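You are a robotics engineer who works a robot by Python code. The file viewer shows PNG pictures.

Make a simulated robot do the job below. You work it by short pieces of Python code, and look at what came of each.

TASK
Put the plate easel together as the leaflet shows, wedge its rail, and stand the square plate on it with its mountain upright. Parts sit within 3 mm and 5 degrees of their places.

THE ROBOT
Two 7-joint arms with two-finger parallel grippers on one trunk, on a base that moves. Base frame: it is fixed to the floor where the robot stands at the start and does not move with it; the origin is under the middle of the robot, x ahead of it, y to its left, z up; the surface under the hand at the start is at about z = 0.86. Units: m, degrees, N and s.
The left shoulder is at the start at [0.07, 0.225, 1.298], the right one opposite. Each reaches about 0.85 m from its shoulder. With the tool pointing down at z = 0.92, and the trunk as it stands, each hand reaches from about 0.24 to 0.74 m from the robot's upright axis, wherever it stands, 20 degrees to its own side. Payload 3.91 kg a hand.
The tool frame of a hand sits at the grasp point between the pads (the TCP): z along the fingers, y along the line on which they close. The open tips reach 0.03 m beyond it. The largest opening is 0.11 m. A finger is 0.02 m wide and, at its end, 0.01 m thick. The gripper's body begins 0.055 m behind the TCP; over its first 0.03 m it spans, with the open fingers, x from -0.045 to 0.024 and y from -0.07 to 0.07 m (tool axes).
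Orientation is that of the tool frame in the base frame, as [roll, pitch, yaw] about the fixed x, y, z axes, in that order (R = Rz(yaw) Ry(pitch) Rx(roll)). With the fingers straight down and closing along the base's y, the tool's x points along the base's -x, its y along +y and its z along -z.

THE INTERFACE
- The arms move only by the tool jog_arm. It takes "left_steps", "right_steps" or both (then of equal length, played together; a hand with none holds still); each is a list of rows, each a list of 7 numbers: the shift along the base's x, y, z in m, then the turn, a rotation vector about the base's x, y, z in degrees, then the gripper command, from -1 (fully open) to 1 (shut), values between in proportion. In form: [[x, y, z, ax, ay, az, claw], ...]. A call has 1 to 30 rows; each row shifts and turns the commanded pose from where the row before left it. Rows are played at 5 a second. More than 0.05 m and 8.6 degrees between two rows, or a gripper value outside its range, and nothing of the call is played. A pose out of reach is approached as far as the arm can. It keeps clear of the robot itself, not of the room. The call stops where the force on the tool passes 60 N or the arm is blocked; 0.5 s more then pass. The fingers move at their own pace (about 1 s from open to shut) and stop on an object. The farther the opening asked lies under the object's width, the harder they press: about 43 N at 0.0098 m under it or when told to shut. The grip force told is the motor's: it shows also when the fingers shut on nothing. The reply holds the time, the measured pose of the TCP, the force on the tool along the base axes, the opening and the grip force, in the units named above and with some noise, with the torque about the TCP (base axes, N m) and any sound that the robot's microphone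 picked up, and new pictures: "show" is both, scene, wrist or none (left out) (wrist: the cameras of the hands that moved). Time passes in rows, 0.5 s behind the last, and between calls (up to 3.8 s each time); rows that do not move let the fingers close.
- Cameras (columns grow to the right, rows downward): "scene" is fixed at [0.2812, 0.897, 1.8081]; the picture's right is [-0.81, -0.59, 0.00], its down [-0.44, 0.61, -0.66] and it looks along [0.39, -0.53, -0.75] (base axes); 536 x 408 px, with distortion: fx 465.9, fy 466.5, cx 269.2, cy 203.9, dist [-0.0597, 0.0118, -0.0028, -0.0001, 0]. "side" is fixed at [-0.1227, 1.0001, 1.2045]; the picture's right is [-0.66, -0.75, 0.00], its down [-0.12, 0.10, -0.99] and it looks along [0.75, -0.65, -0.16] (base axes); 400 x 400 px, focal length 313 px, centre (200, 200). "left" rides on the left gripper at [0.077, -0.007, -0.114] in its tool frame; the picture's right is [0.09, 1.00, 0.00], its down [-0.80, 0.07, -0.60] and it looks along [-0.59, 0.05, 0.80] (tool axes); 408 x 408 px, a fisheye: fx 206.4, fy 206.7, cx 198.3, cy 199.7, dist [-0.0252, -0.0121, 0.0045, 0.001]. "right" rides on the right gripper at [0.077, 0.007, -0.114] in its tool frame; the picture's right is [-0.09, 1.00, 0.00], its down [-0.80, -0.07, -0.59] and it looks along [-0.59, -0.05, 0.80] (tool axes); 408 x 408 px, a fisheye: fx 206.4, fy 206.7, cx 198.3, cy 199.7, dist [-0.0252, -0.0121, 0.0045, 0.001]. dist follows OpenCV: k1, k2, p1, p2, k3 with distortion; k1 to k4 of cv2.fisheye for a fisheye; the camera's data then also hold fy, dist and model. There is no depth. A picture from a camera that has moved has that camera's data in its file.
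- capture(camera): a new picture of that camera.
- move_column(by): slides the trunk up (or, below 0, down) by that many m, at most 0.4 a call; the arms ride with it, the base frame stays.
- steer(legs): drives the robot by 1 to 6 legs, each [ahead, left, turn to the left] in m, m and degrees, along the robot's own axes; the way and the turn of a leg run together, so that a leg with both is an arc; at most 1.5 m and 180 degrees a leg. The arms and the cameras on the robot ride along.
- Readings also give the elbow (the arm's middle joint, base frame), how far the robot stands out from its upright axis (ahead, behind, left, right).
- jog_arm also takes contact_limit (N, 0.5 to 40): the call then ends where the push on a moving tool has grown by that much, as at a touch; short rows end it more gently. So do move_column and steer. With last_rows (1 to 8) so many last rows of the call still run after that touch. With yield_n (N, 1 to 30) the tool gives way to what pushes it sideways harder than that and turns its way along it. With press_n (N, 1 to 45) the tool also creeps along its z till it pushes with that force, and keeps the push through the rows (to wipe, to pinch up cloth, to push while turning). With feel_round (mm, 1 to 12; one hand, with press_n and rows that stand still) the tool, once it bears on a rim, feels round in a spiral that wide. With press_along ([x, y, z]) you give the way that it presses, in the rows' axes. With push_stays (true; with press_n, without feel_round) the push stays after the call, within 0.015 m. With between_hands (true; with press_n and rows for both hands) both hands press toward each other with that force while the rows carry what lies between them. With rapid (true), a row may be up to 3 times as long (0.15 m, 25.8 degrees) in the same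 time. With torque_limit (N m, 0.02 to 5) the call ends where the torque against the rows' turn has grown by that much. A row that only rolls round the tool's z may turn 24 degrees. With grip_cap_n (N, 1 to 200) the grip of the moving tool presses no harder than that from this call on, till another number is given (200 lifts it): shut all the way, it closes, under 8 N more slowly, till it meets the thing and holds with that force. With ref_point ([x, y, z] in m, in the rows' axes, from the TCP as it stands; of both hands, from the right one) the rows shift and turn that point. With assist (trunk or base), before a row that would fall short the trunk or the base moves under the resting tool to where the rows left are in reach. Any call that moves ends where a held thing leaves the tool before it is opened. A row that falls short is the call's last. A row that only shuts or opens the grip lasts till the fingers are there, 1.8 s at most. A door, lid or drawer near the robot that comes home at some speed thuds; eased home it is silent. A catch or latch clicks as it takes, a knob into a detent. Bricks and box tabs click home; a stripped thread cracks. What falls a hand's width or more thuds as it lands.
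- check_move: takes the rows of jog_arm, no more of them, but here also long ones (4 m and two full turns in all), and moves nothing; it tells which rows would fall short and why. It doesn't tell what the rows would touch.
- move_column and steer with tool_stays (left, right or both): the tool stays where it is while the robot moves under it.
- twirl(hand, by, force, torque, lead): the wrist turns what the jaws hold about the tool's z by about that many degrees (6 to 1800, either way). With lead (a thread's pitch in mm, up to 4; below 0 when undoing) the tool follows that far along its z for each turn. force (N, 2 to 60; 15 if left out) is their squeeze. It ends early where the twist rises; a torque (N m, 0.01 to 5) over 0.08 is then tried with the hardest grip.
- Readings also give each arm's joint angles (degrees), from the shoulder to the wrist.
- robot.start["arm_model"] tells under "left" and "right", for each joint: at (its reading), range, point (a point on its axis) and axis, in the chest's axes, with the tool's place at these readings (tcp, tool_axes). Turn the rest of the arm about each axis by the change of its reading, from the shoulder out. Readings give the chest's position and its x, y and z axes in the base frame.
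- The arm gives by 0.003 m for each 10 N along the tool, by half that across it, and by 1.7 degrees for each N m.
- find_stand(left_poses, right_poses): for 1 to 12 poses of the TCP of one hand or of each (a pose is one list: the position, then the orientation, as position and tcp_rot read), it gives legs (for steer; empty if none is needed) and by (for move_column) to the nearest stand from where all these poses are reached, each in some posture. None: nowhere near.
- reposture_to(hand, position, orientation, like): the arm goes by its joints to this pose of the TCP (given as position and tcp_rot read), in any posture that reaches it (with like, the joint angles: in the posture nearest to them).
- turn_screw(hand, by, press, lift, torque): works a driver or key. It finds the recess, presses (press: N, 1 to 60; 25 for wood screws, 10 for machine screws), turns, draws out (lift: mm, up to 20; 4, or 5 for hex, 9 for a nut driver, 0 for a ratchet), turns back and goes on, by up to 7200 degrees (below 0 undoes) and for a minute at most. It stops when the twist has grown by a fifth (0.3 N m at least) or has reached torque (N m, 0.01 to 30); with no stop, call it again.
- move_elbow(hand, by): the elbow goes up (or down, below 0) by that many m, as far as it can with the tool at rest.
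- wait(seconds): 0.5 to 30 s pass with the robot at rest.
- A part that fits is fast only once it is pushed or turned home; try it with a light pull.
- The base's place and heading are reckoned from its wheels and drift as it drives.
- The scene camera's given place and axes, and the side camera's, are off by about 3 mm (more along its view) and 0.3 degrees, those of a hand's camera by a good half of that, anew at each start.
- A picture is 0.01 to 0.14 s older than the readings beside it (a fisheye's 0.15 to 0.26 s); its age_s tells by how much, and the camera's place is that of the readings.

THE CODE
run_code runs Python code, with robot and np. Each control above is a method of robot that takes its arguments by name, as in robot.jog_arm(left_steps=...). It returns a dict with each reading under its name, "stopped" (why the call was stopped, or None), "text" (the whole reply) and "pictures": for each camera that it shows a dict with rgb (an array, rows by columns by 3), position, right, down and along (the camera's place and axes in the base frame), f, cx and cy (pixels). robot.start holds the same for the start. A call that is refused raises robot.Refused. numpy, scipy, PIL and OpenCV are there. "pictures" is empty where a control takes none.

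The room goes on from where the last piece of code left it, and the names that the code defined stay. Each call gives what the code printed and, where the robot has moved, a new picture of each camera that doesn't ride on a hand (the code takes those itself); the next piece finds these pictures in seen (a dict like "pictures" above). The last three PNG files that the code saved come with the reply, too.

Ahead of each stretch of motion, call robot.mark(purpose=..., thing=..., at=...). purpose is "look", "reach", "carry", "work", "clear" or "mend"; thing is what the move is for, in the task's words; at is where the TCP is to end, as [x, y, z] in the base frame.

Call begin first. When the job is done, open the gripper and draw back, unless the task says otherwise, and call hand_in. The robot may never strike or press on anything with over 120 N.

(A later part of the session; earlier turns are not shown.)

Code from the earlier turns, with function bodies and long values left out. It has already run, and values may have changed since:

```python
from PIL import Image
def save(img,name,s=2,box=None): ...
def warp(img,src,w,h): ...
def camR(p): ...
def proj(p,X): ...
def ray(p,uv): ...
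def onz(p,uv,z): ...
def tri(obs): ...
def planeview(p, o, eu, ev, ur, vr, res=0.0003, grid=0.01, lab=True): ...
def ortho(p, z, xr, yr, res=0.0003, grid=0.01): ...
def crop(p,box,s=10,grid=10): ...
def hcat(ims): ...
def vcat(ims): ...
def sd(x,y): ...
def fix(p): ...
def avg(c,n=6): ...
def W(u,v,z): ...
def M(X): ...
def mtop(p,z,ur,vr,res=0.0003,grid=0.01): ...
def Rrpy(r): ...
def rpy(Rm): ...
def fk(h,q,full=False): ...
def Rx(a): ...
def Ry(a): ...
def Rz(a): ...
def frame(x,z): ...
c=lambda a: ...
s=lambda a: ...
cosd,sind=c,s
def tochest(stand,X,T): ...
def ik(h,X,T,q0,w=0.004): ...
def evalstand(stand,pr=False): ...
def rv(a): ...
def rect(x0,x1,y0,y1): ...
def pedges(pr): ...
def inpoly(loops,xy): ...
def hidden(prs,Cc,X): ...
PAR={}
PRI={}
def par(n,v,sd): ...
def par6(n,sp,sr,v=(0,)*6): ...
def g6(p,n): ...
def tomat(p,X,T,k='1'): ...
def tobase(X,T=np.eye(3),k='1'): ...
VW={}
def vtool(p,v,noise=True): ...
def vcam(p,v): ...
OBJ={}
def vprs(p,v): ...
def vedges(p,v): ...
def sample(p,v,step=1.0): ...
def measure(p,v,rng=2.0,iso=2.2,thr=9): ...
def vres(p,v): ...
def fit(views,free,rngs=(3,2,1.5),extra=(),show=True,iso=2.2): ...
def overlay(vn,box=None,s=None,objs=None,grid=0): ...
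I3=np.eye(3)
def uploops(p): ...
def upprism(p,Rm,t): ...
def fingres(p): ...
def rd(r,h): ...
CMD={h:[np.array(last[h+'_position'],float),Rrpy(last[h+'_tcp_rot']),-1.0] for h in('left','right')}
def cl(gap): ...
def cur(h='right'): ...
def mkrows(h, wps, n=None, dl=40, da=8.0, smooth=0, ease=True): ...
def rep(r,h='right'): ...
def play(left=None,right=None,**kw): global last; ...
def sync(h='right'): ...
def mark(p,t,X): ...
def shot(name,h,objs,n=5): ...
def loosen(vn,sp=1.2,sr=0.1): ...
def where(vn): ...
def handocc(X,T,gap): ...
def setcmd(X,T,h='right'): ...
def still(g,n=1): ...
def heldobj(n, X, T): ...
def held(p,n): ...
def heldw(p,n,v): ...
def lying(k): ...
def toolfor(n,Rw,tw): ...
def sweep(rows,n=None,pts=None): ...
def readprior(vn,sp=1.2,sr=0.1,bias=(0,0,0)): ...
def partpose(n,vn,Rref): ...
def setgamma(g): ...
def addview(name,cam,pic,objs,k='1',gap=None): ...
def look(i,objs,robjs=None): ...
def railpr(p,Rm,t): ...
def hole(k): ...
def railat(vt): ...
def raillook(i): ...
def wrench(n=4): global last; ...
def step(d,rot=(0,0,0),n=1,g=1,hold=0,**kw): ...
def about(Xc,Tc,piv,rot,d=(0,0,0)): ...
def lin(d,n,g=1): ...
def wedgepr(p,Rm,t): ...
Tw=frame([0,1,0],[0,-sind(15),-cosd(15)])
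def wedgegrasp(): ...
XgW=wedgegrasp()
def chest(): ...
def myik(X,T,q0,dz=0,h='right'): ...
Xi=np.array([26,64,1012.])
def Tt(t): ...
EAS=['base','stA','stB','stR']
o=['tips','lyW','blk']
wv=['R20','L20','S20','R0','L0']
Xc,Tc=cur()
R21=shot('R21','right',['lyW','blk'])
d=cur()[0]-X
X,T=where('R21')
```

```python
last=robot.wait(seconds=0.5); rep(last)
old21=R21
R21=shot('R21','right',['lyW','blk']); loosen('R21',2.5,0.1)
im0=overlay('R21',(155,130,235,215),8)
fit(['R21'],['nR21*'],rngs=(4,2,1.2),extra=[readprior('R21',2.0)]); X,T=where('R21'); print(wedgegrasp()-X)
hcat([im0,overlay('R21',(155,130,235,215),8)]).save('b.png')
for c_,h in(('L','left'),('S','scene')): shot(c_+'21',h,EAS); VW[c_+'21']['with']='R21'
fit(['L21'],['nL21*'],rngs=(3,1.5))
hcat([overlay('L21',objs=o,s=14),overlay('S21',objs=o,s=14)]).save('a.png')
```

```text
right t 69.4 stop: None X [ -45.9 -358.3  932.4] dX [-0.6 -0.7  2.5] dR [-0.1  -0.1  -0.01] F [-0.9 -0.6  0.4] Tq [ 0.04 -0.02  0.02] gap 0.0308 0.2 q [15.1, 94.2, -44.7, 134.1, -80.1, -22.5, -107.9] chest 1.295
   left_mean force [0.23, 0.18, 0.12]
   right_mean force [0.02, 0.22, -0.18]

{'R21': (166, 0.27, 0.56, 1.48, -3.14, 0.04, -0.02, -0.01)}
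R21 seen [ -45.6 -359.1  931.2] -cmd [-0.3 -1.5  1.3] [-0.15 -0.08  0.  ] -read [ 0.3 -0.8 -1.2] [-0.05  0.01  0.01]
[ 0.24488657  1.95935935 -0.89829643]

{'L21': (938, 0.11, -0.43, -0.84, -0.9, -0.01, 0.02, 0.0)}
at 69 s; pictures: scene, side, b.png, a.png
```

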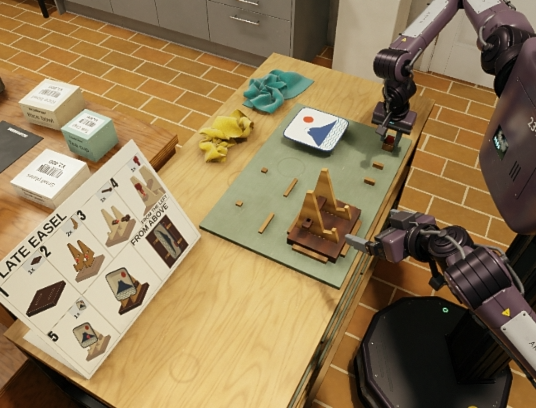

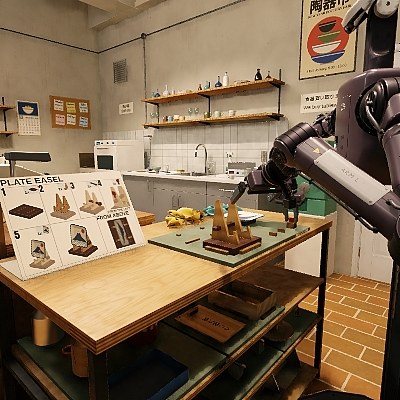

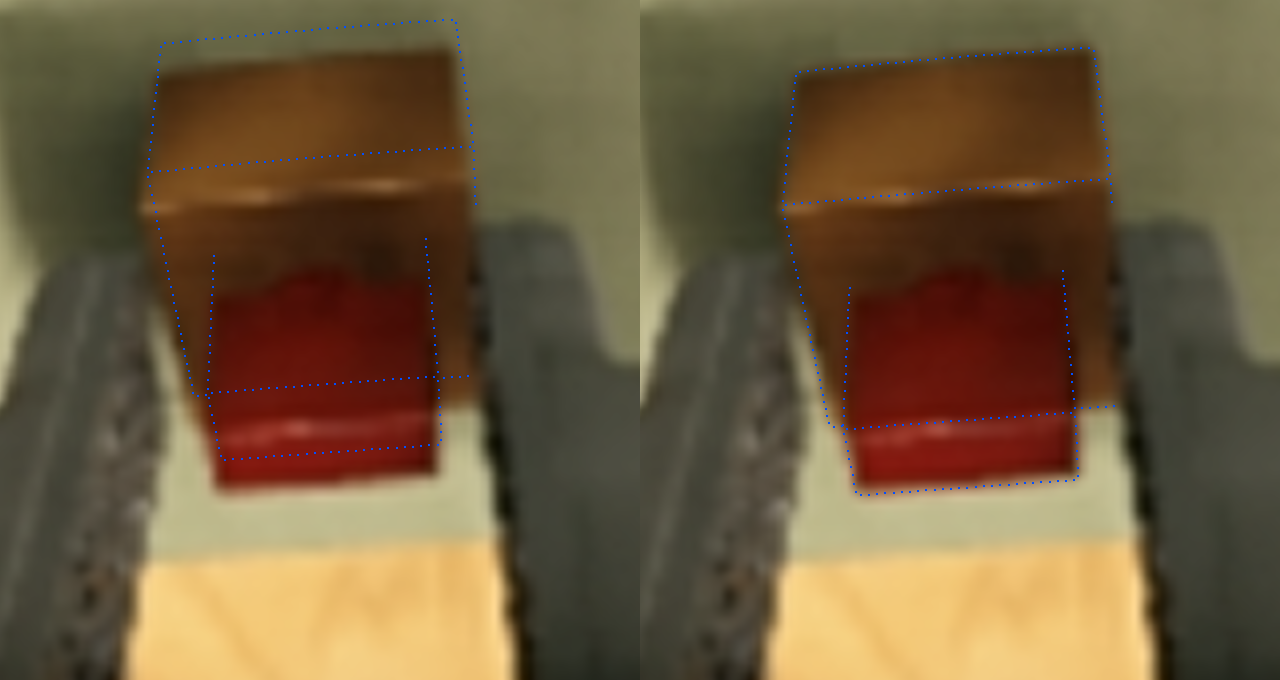

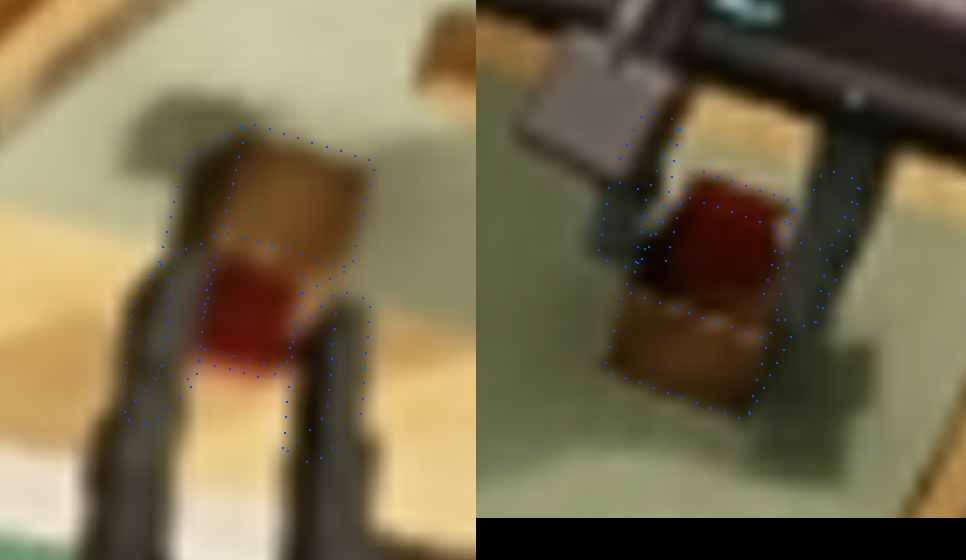

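```python
setcmd(*vtool(PAR,VW['R21'])); XgW=wedgegrasp()
r=play(right=mkrows('right',[(XgW,Tw,cl(27))],n=1)+still(cl(27),1)+still(1,1))
assert 0.017<r['right_finger_gap']<0.024
Xc,Tc=cur(); heldobj('gW',Tc.T@(np.array([PAR['lw0'],PAR['lw1'],PAR['lw2']])-Xc),Tc.T)
mark('carry','wedge',[26,64,1012])
r=robot.move_column(by=0.08); last=r
for h in CMD: CMD[h][0]=CMD[h][0]+[0,0,0.08]
rep(r); rep(r,'left')
OBJ['hW']=lambda p,v:wedgepr(p,*heldw(p,'gW',v))
v_=look(22,EAS+['hW'],['hW'])
hcat([overlay('R22',(155,120,235,205),9),crop(VW['R22']['pic'],(155,120,235,205),9,5)]).save('b.png')
hcat([overlay('L22',objs=['tips','hW'],s=14),overlay('S22',objs=['tips','hW'],s=14)]).save('a.png')
```

```text
right t 70.3 stop: None X [ -43.4 -359.   932.6] dX [ 2.  -1.9  2.3] dR [0.4  0.29 0.08] F [-0.2 -0.1 -0.7] Tq [ 0.03 -0.    0.  ] gap 0.0211 43.1 q [15.2, 94.2, -44.6, 133.7, -79.6, -21.8, -108.6] chest 1.295
   left_mean force [0.06, -0.08, -0.02]
   right_mean force [0.18, -0.02, 0.12]
   right joints allow a turn about the tool's z of [280.0, -60.0]
right t 71.9 stop: None X [ -44.4 -357.3 1010.4] dX [ 1.  -0.2  0.1] dR [0.3  0.29 0.08] F [ 0.3 -0.1  0.5] Tq [ 0.01  0.04 -0.01] gap 0.0211 43.0 q [13.7, 93.7, -43.5, 133.4, -79.6, -22.2, -108.6] chest 1.377
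left t 71.9 stop: None X [-143.8  101.  1155.3] dX [ 0.7 -3.4  0.3] dR [-0.    0.    0.42] F [ 0.2  0.6 -0.4] Tq [0.02 0.02 0.02] gap 0.1099 0.0 q [-1.7, 40.5, -6.6, 144.0, -67.6, -25.2, 67.1] chest 1.377
at 72 s; pictures: scene, side, b.png, a.png
```

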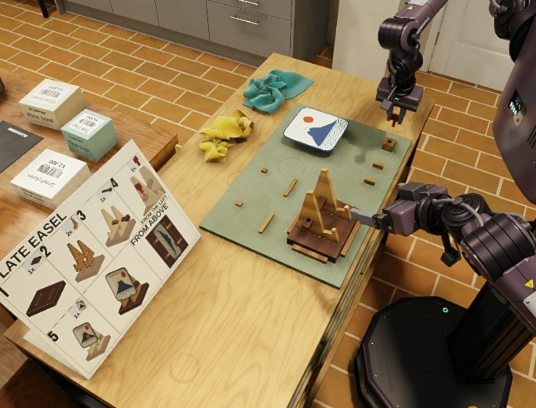

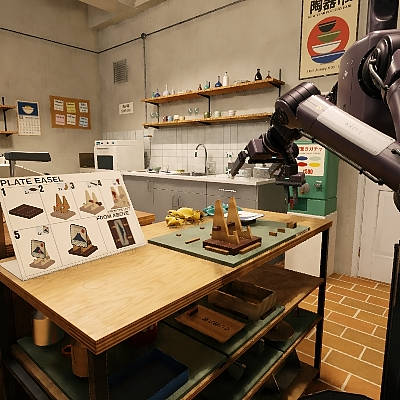

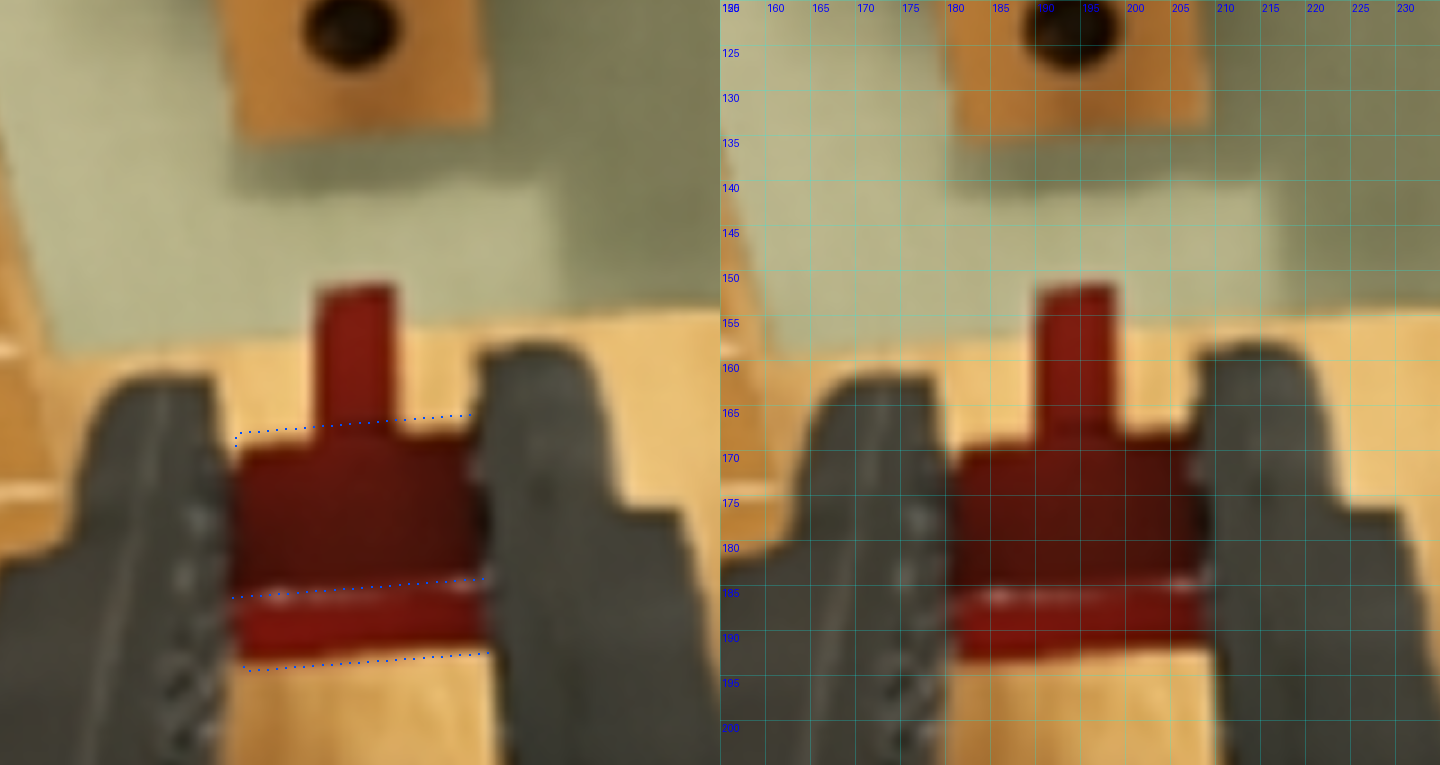

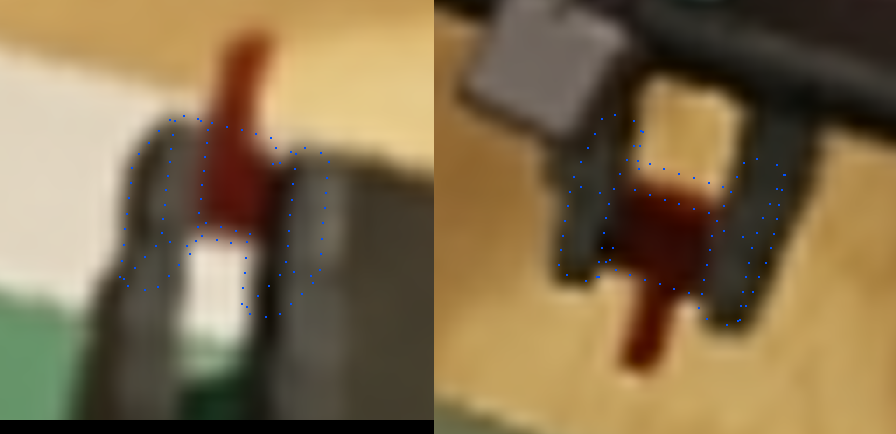

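```python
Xi=np.array([26.3,67,1016.])
rr=mkrows('right',[([100,-110,1016],Tw,1),([100,82,1016],Tw,1),([40,82,1016],Tw,1),(Xi,Tw,1)],smooth=1.5)
sweep(rr,'gW',np.array([[0,0,-45.]])); ck=robot.check_move(right_steps=rr+[[0,0,-0.04,0,0,0,1]])['text']; print(ck); assert 'every row' in ck
mark('carry','wedge',Xi)
r=play(right=rr+still(1,2))
v_=look(23,EAS+['hW'])
overlay('R23',(0,0,408,260),3).save('a.png'); hcat([overlay('R23',(150,110,240,205),8),crop(VW['R23']['pic'],(150,110,240,205),8,5)]).save('b.png')
hcat([overlay('L23',s=7),overlay('S23',s=7)]).save('c.png')
```

```text
[ -36. -341. 1011.] low [ -36. -354.  953.] body [-106. -304. 1058.]
[ -17. -309. 1011.] low [ -17. -322.  953.] body [ -87. -271. 1058.]
[   2. -276. 1012.] low [   2. -290.  954.] body [ -68. -239. 1059.]
[  21. -244. 1013.] low [  21. -258.  955.] body [ -49. -207. 1060.]
[  40. -212. 1014.] low [  40. -225.  956.] body [ -30. -175. 1061.]
[  59. -180. 1014.] low [  59. -193.  956.] body [ -11. -142. 1061.]
[  78. -147. 1015.] low [  78. -161.  957.] body [   8. -110. 1062.]
[  94. -114. 1016.] low [  94. -128.  958.] body [  24.  -77. 1063.]
[ 100.  -79. 1016.] low [100. -92. 958.] body [  30.  -41. 1063.]
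[ 100.  -42. 1016.] low [100. -55. 958.] body [  30.   -4. 1063.]
[ 100.   -4. 1016.] low [100. -18. 958.] body [  30.   33. 1063.]
[ 100.   33. 1016.] low [100.  19. 958.] body [  30.   70. 1063.]
[  97.   67. 1016.] low [ 97.  54. 958.] body [  27.  105. 1063.]
[  74.   82. 1016.] low [ 74.  68. 958.] body [   4.  119. 1063.]
[  40.   76. 1016.] low [ 40.  62. 958.] body [ -30.  113. 1063.]
[  26.   67. 1016.] low [ 26.  54. 958.] body [ -44.  104. 1063.]
right hand would fall short: row 7, 8, 9, 10, 11, 12, 13, 14, 17 (row 7: joint 1, 2 at its end (1 is at the shoulder); short by 0.019 m and 0.0 degrees; another posture of the arm reaches the last pose; with assist the robot looks for a place from which the rows are in reach)
Traceback (most recent call last):
  File "code50", line 4, in <module>
    sweep(rr,'gW',np.array([[0,0,-45.]])); ck=robot.check_move(right_steps=rr+[[0,0,-0.04,0,0,0,1]])['text']; print(ck); assert 'every row' in ck
                                                                                                                                ^^^^^^^^^^^^^^^^^
AssertionError
at 72 s; pictures: scene, side
```

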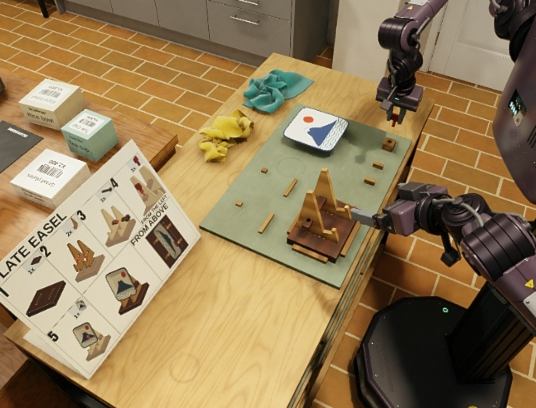

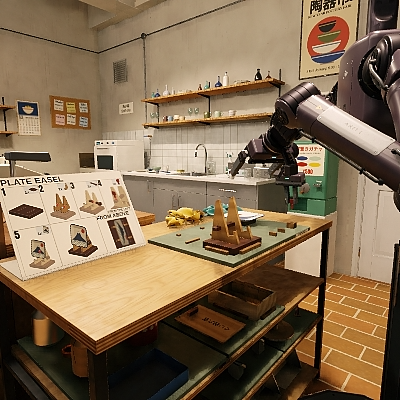

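```python
def carry(p1,t): return mkrows('right',[(p1,Tt(t),1),([100,-110,1010],Tw,1),([100,82,1016],Tw,1),([40,82,1016],Tw,1),(Xi,Tw,1)],smooth=1.5)
for p1 in([30,-280,1010],[30,-280,995],[30,-280,980],[60,-310,990],[0,-250,990]):
    for t in(-15,-5):
        rr=carry(p1,t); print(p1,t,len(rr),robot.check_move(right_steps=rr+[[0,0,-0.04,0,0,0,1]])['text'][:70])
```

```text
[30, -280, 1010] -15 16 every row is in reach
[30, -280, 1010] -5 16 every row is in reach
[30, -280, 995] -15 16 every row is in reach
[30, -280, 995] -5 16 every row is in reach
[30, -280, 980] -15 16 every row is in reach
[30, -280, 980] -5 16 every row is in reach
[60, -310, 990] -15 16 every row is in reach
[60, -310, 990] -5 16 every row is in reach
[0, -250, 990] -15 16 every row is in reach
[0, -250, 990] -5 16 every row is in reach
at 72 s; pictures: scene, side
```

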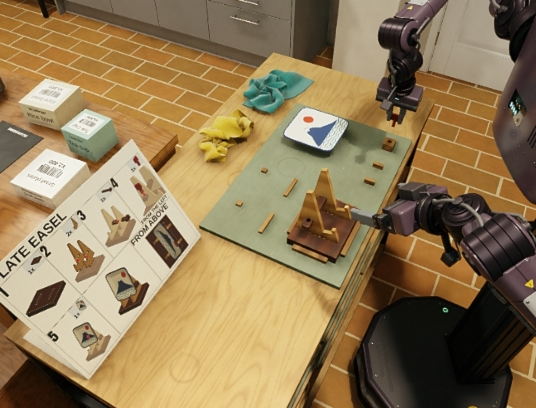

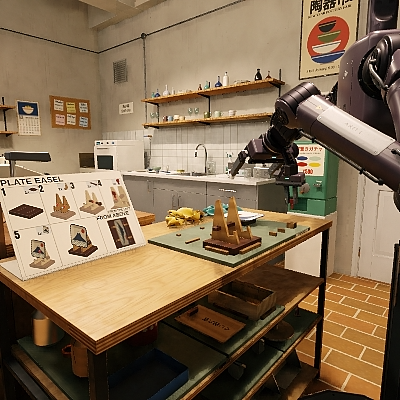

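```python
rr=carry([45,-290,995],-15)
assert 'every row' in robot.check_move(right_steps=rr)['text']
mark('carry','wedge',Xi)
r=play(right=rr[:6])
ck=robot.check_move(right_steps=rr[6:])['text']; print(ck); assert 'every row' in ck and r['right_joint angles'][1]<88
r=play(right=rr[6:]+still(1,2))
v_=look(23,EAS+['hW'])
overlay('R23',(0,0,408,260),3).save('a.png'); hcat([overlay('R23',(150,110,240,205),8),crop(VW['R23']['pic'],(150,110,240,205),8,5)]).save('b.png')
hcat([overlay('L23',s=7),overlay('S23',s=7)]).save('c.png')
```

```text
right t 75.7 stop: None X [  74.9 -194.9 1001.1] dX [ 1.4  1.7 -1.7] dR [0.3  0.29 0.08] F [-0.4  0.3  0.4] Tq [-0.01  0.    0.03] gap 0.0211 42.8 q [97.7, 49.5, -123.3, 104.0, -76.6, -3.5, -98.0] chest 1.3746
   right joints allow a turn about the tool's z of [270.0, -80.0]
every row is in reach
right t 78.9 stop: None X [  27.1   65.7 1017.3] dX [ 0.8 -1.3  1.3] dR [ 0.3   0.1  -0.06] F [ 0.7 -0.8 -0.7] Tq [ 0.02 -0.01 -0.02] gap 0.0211 42.9 q [97.5, -0.2, -124.3, 71.0, -74.4, 20.3, -82.2] chest 1.3765
   left_mean force [-0.26, -0.05, -0.29]
   right_mean force [-0.12, -0.3, 0.19]
   right joints allow a turn about the tool's z of [260.0, -100.0]
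at 79 s; pictures: scene, side, a.png, b.png, c.png
```

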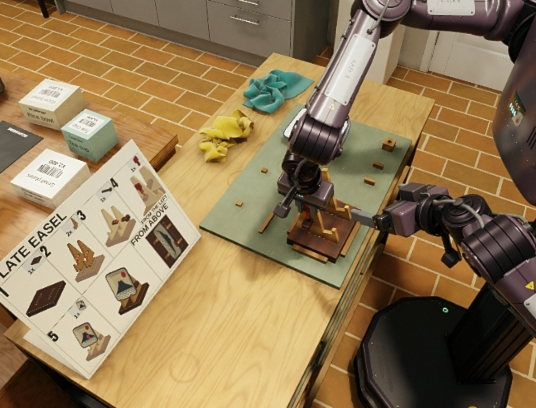

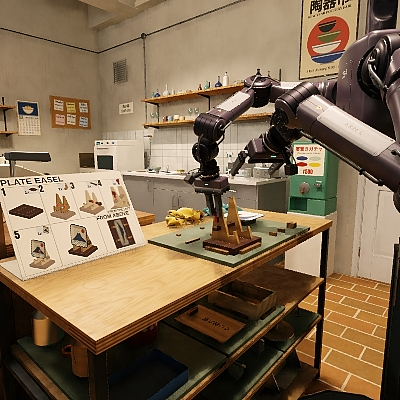

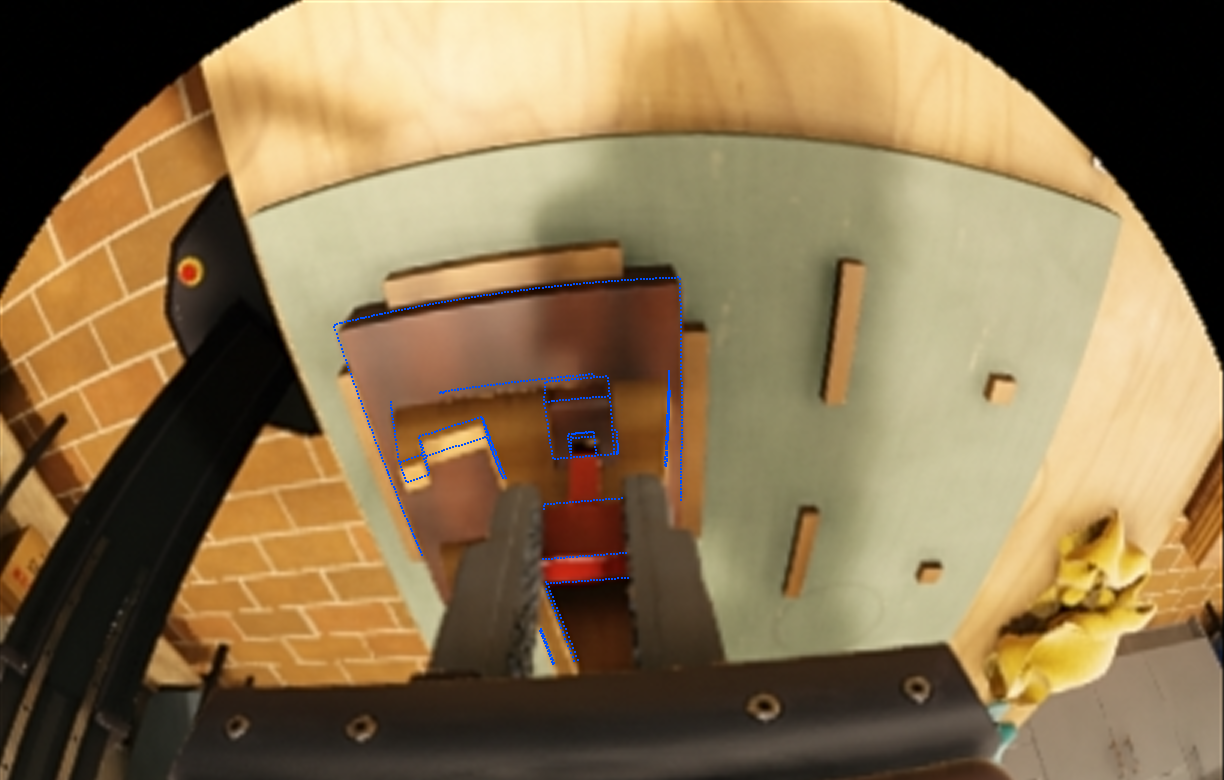

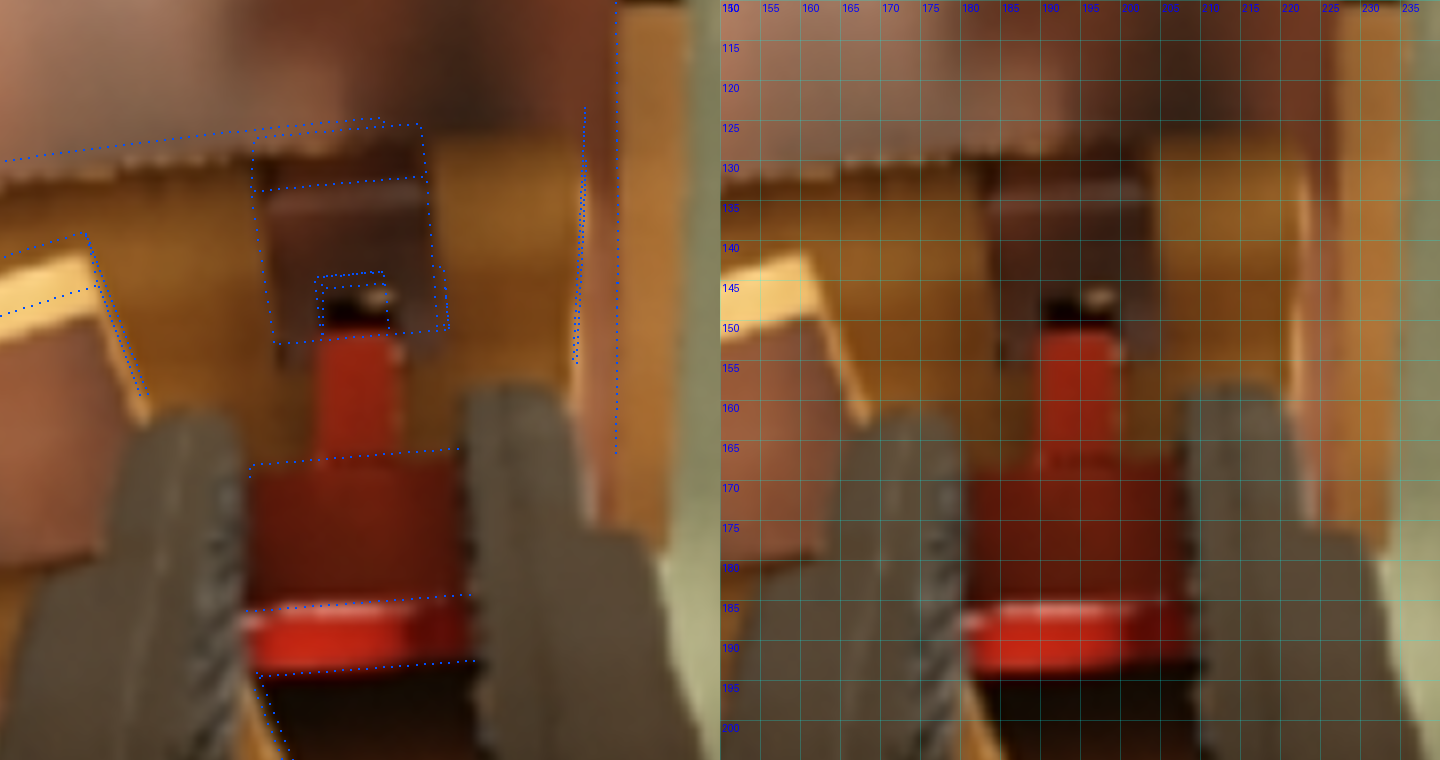

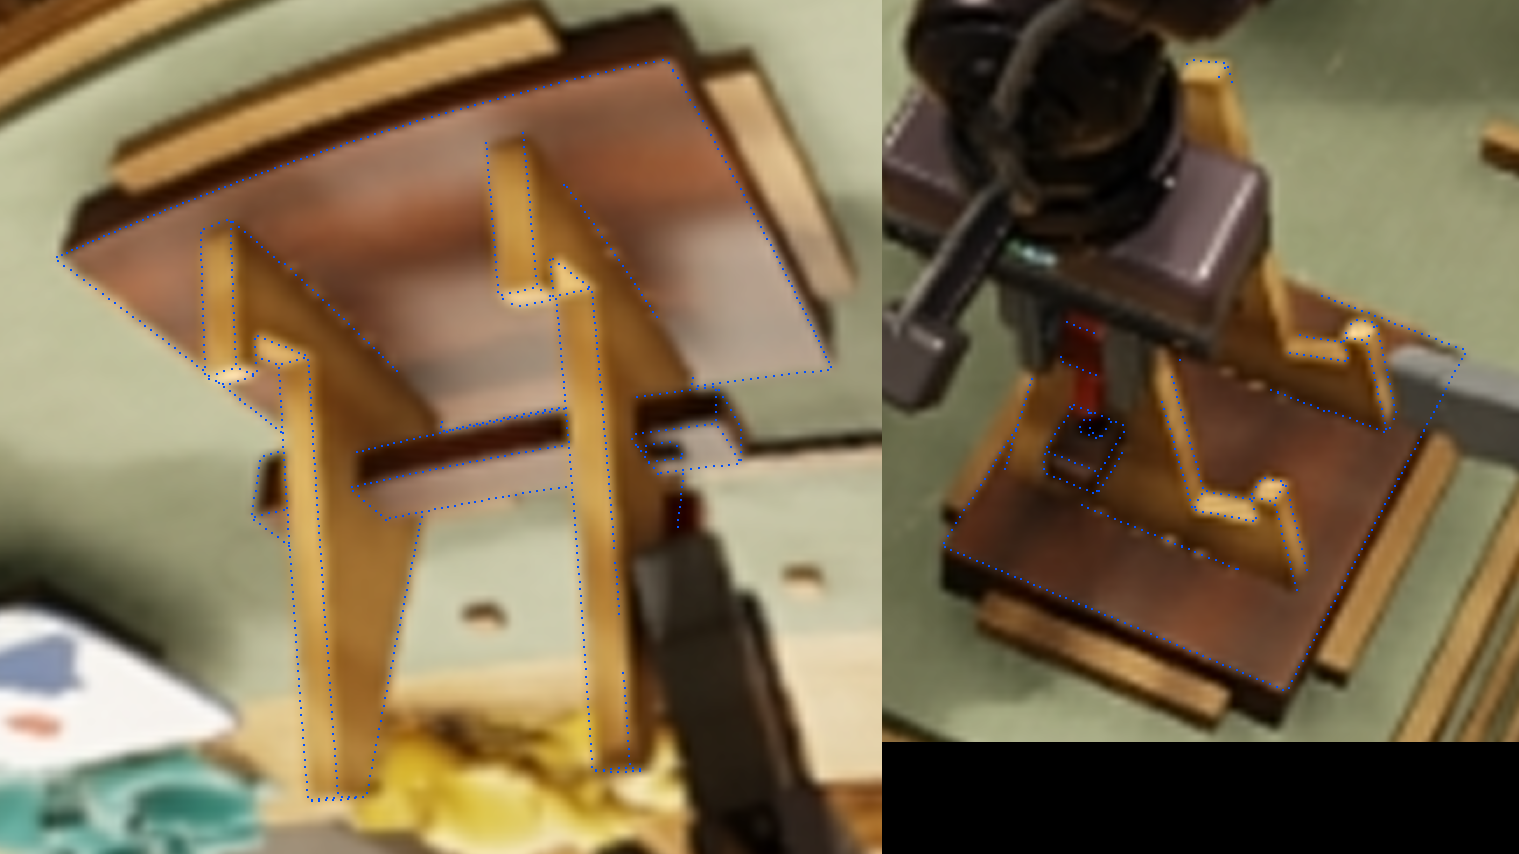

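```python
loosen('R23',2.5,0.1); PAR['nR231']=2.5; PAR['nR232']=-1.2; PAR['nR230']=-1
PAR['th']=9.8
for n,v0,e in [('bw',3.7,.5),('b0',-4.7,1.5),('b1',4.3,1.5),('bl',44,3)]: par(n,v0,e)
PAR['wh']=18
def wedgepr(p,Rm,t): return [([rect(-p['ww'],p['ww'],-p['wt'],p['wt'])],-p['wh'],0,Rm,t),([rect(-p['bw'],p['bw'],p['b0'],p['b1'])],-p['bl'],-p['wh'],Rm,t)]
for i in range(3): PRI['gW%d'%i]=(0,1.0); PRI['gW%d'%(i+3)]=(0,1.0)
rp=[readprior('R23',2.0)]
fit(v_,['nL23*','nR23*'],rngs=(3,2),extra=rp,show=False)
fit(v_+['R22','L20','S20'],['nL23*','nR23*','nL20*','gW*','sA*','sB*','sR*','bw','b1','bl','wh','ww','wt','qb','qw'],rngs=(2,1.5,1.2),extra=rp)
where('R23'); Rw,tw=partpose('gW','R23',I3); print('tip outer',tw+Rw@[0,PAR['b1'],-PAR['bl']],'tip inner',tw+Rw@[0,PAR['b0'],-PAR['bl']])
_,_,_,Rm,t=OBJ['stR'](PAR,None)[0]; print('hole outer',t+Rm@[0,PAR['qb'],6],'inner',t+Rm@[0,PAR['qa'],6],hole('A'))
hcat([overlay('R23',(170,120,220,200),12),crop(VW['R23']['pic'],(170,120,220,200),12,5)]).save('b.png')
uv=proj(vcam(PAR,VW['L23']),[26,52,958]).round(); bx=(uv[0]-15,uv[1]-15,uv[0]+15,uv[1]+15)
def bright(im,g=0.6): return Image.fromarray((255*(np.array(im)/255.)**g).astype(np.uint8))
bright(hcat([overlay('L23',bx,24),crop(VW['L23']['pic'],bx,24,5)])).save('c.png')
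cm=vcam(PAR,VW['R23'])
bright(planeview(cm,[0,0,949.5],[1,0,0],[0,1,0],(10,42),(75,35),0.05,2)).save('a.png')
```

```text
sA0 0.82±0.32; sA1 0.55±0.29; sA2 -0.35±0.39; sA3 0.34±0.24; sA4 0.45±0.30; sA5 -0.11±0.26; sB0 -0.23±0.98; sB1 0.73±0.77; sB2 -0.25±0.73; sB3 0.36±0.44; sB4 0.73±0.59; sB5 -0.11±0.36; qb 99.50±2.00; qw 3.80±1.00; ww 11.31±1.48; wt 4.51±0.14; wh 18.78±0.46; sR0 -0.47±0.78; sR1 -0.49±0.53; sR2 0.12±0.52; sR3 -0.06±0.35; sR4 0.73±0.92; sR5 -0.65±0.44; gW0 0.22±0.57; gW1 -0.01±0.58; gW2 0.21±0.62; gW3 -0.08±0.67; gW4 0.03±0.84; gW5 0.03±0.69; bw 4.02±0.25; b1 4.40±1.48; bl 44.00±3.00
{'R23': (682, 0.15, -0.32, 2.77, -0.85, 0.07, 0.01, 0.01), 'L23': (788, 0.1, -0.07, -0.62, -0.0, -0.01, -0.01, 0.02), 'S23': (290, 0.2), 'R22': (85, 0.19), 'L20': (992, 0.1, -0.03, -1.13, -1.49, -0.01, 0.07, 0.05), 'S20': (431, 0.2)}
R23 seen [  27.    68.6 1017.4] -cmd [0.7 1.6 1.4] [ 0.28  0.09 -0.17] -read [-0.2  2.9  0.1] [-0.02 -0.01 -0.1 ]
part at [  26.91   55.36 1004.12] tilt [ 0.3   0.   -0.17]
tip outer [ 26.9223728   59.98783224 960.13962362] tip inner [ 26.89459564  50.88827788 960.09160356]
hole outer [ 26.74218658  54.0087519  949.60208437] inner [ 26.62195867  43.44457167 949.6144077 ] [ 26.82050757  40.2358743  943.34980945]
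at 79 s; pictures: b.png, c.png, a.png
```

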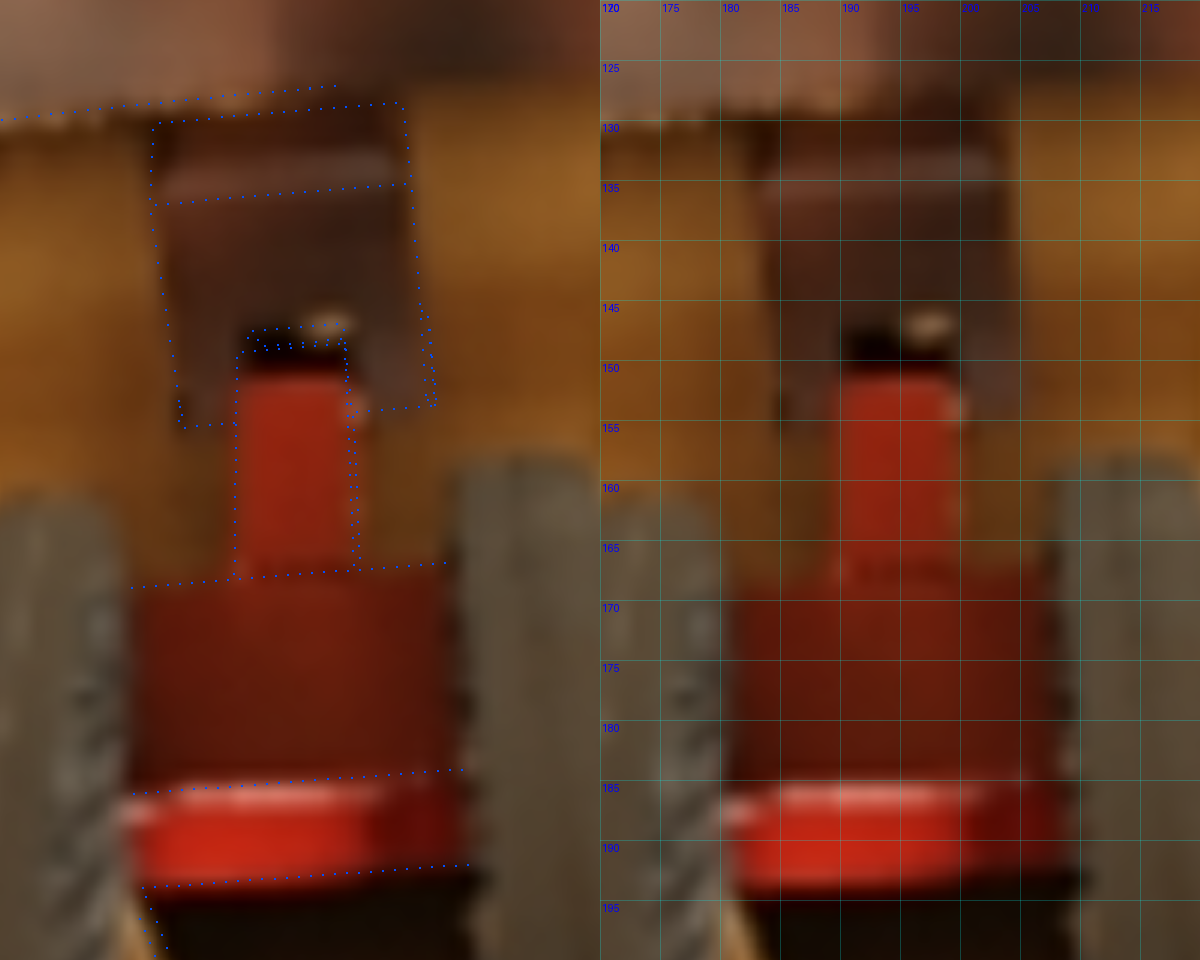

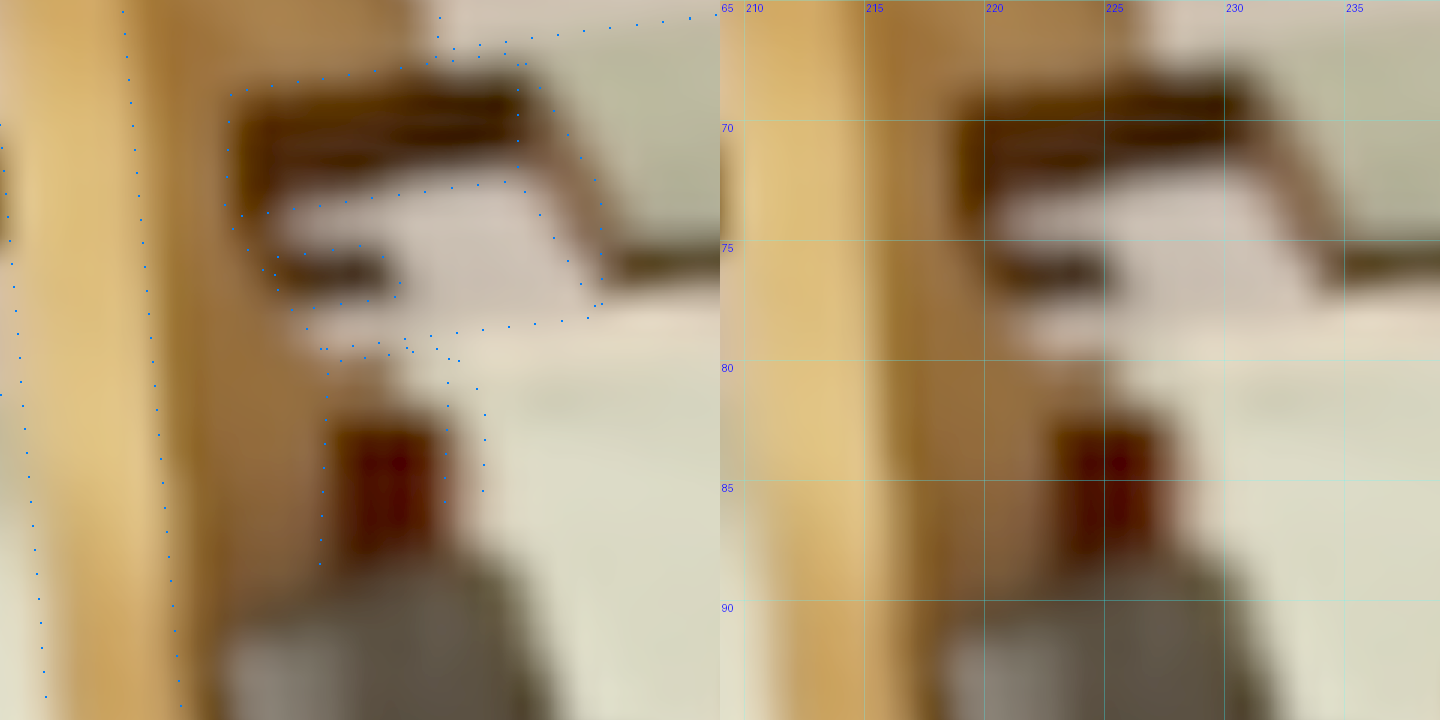

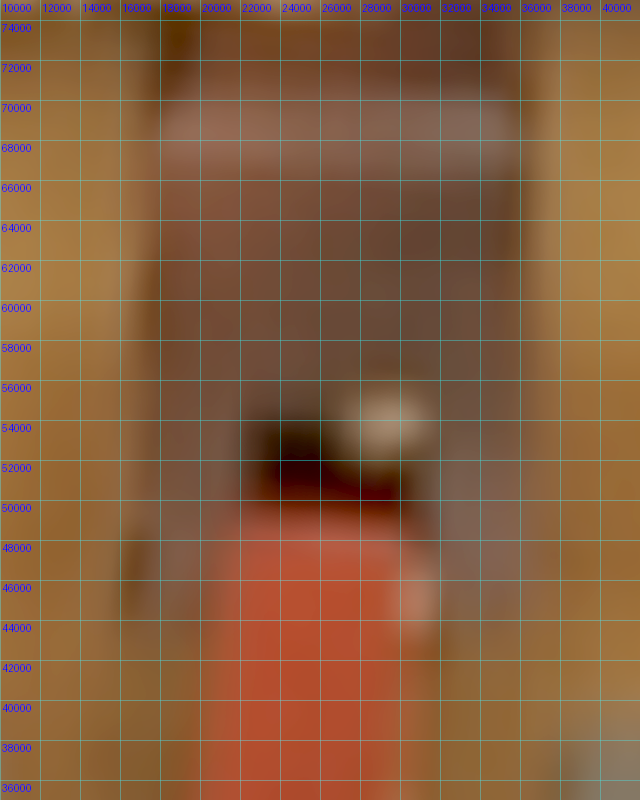

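```python
PAR['bl']=38.5; PRI['bl']=(38.5,1.0); PAR['qw']=4.4
setcmd(*vtool(PAR,VW['R23']))
X1,T1=toolfor('gW',Rz(-0.3),[26.6,49.7,949.6+38.5+3.5])
mark('carry','wedge into the rail',X1-[0,0,23])
r=play(right=mkrows('right',[(X1,T1,1)],n=3)+still(1,2))
def wlook(i,free=()):
    v_=look(i,EAS+['hW']); a,b='nL%d*'%i,'nR%d*'%i; rp=[readprior(v_[0],2.0)]; loosen(v_[0],2.5,0.1)
    X,T=vtool(PAR,VW[v_[0]]); d=cur()[0]-X
    for j in range(3): PAR['nR%d%d'%(i,j)]=float(d[j])
    fit(v_,[a,b],rngs=(3,2),extra=rp,show=False)
    fit(v_,[a,b,'sA*','sB*','sR*']+list(free),rngs=(2,1.5,1.2),extra=rp)
    where(v_[0]); Rw,tw=partpose('gW',v_[0],I3); print('tip outer',tw+Rw@[0,PAR['b1'],-PAR['bl']],'tip inner',tw+Rw@[0,PAR['b0'],-PAR['bl']])
    _,_,_,Rm,t=OBJ['stR'](PAR,None)[0]; print('hole outer',t+Rm@[0,PAR['qb'],6],hole('A'),hole('B'))
    bright(hcat([overlay(v_[0],(170,125,220,200),12),crop(VW[v_[0]]['pic'],(170,125,220,200),12,5)])).save('b.png')
    uv=proj(vcam(PAR,VW[v_[1]]),[26,52,950]).round(); bx=(uv[0]-15,uv[1]-15,uv[0]+15,uv[1]+15)
    bright(hcat([overlay(v_[1],bx,24),crop(VW[v_[1]]['pic'],bx,24,5)])).save('c.png')
    return v_
v_=wlook(24)
```

```text
right t 80.0 stop: None X [  26.6   62.4 1005. ] dX [-0.1 -0.7  0.2] dR [ 0.33 -0.09  0.25] F [-0.2 -0.7  0.2] Tq [-0.03  0.01  0.  ] gap 0.0211 43.0 q [96.2, 0.2, -124.9, 71.3, -73.4, 19.1, -81.9] chest 1.3765
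   left_mean force [0.15, -0.1, 0.36]
   right_mean force [0.21, 0.2, 0.16]
   right joints allow a turn about the tool's z of [260.0, -100.0]
sA0 0.76±0.20; sA1 0.33±0.36; sA2 0.49±0.47; sA3 1.63±0.26; sA4 -0.07±0.43; sA5 0.05±0.39; sB0 0.03±1.30; sB1 0.61±0.97; sB2 -0.61±1.11; sB3 0.39±0.70; sB4 0.60±0.88; sB5 0.02±0.53; sR0 -0.59±0.93; sR1 -0.45±0.49; sR2 0.23±0.76; sR3 0.08±0.45; sR4 0.92±1.26; sR5 -0.59±0.52
{'R24': (799, 0.18, 1.27, 2.06, -0.47, 0.09, -0.05, -0.04), 'L24': (776, 0.1, 0.11, -0.66, -0.19, 0.0, -0.01, 0.02), 'S24': (244, 0.2)}
R24 seen [  26.4   61.1 1004.9] -cmd [-0.3 -1.9  0.1] [ 0.24 -0.04  0.2 ] -read [-0.2 -1.2 -0.1] [-0.09  0.04 -0.06]
part at [ 26.37  47.86 991.66] tilt [ 0.24 -0.04 -0.1 ]
tip outer [ 26.40306355  52.42257726 953.18061359] tip inner [ 26.38703969  43.32294457 953.14326294]
hole outer [ 26.5379012   54.03587597 949.96386099] [ 26.36670557  39.078828   944.40583138] [ 26.14634366 -39.67655781 943.02037149]
at 80 s; pictures: scene, side, b.png, c.png
```

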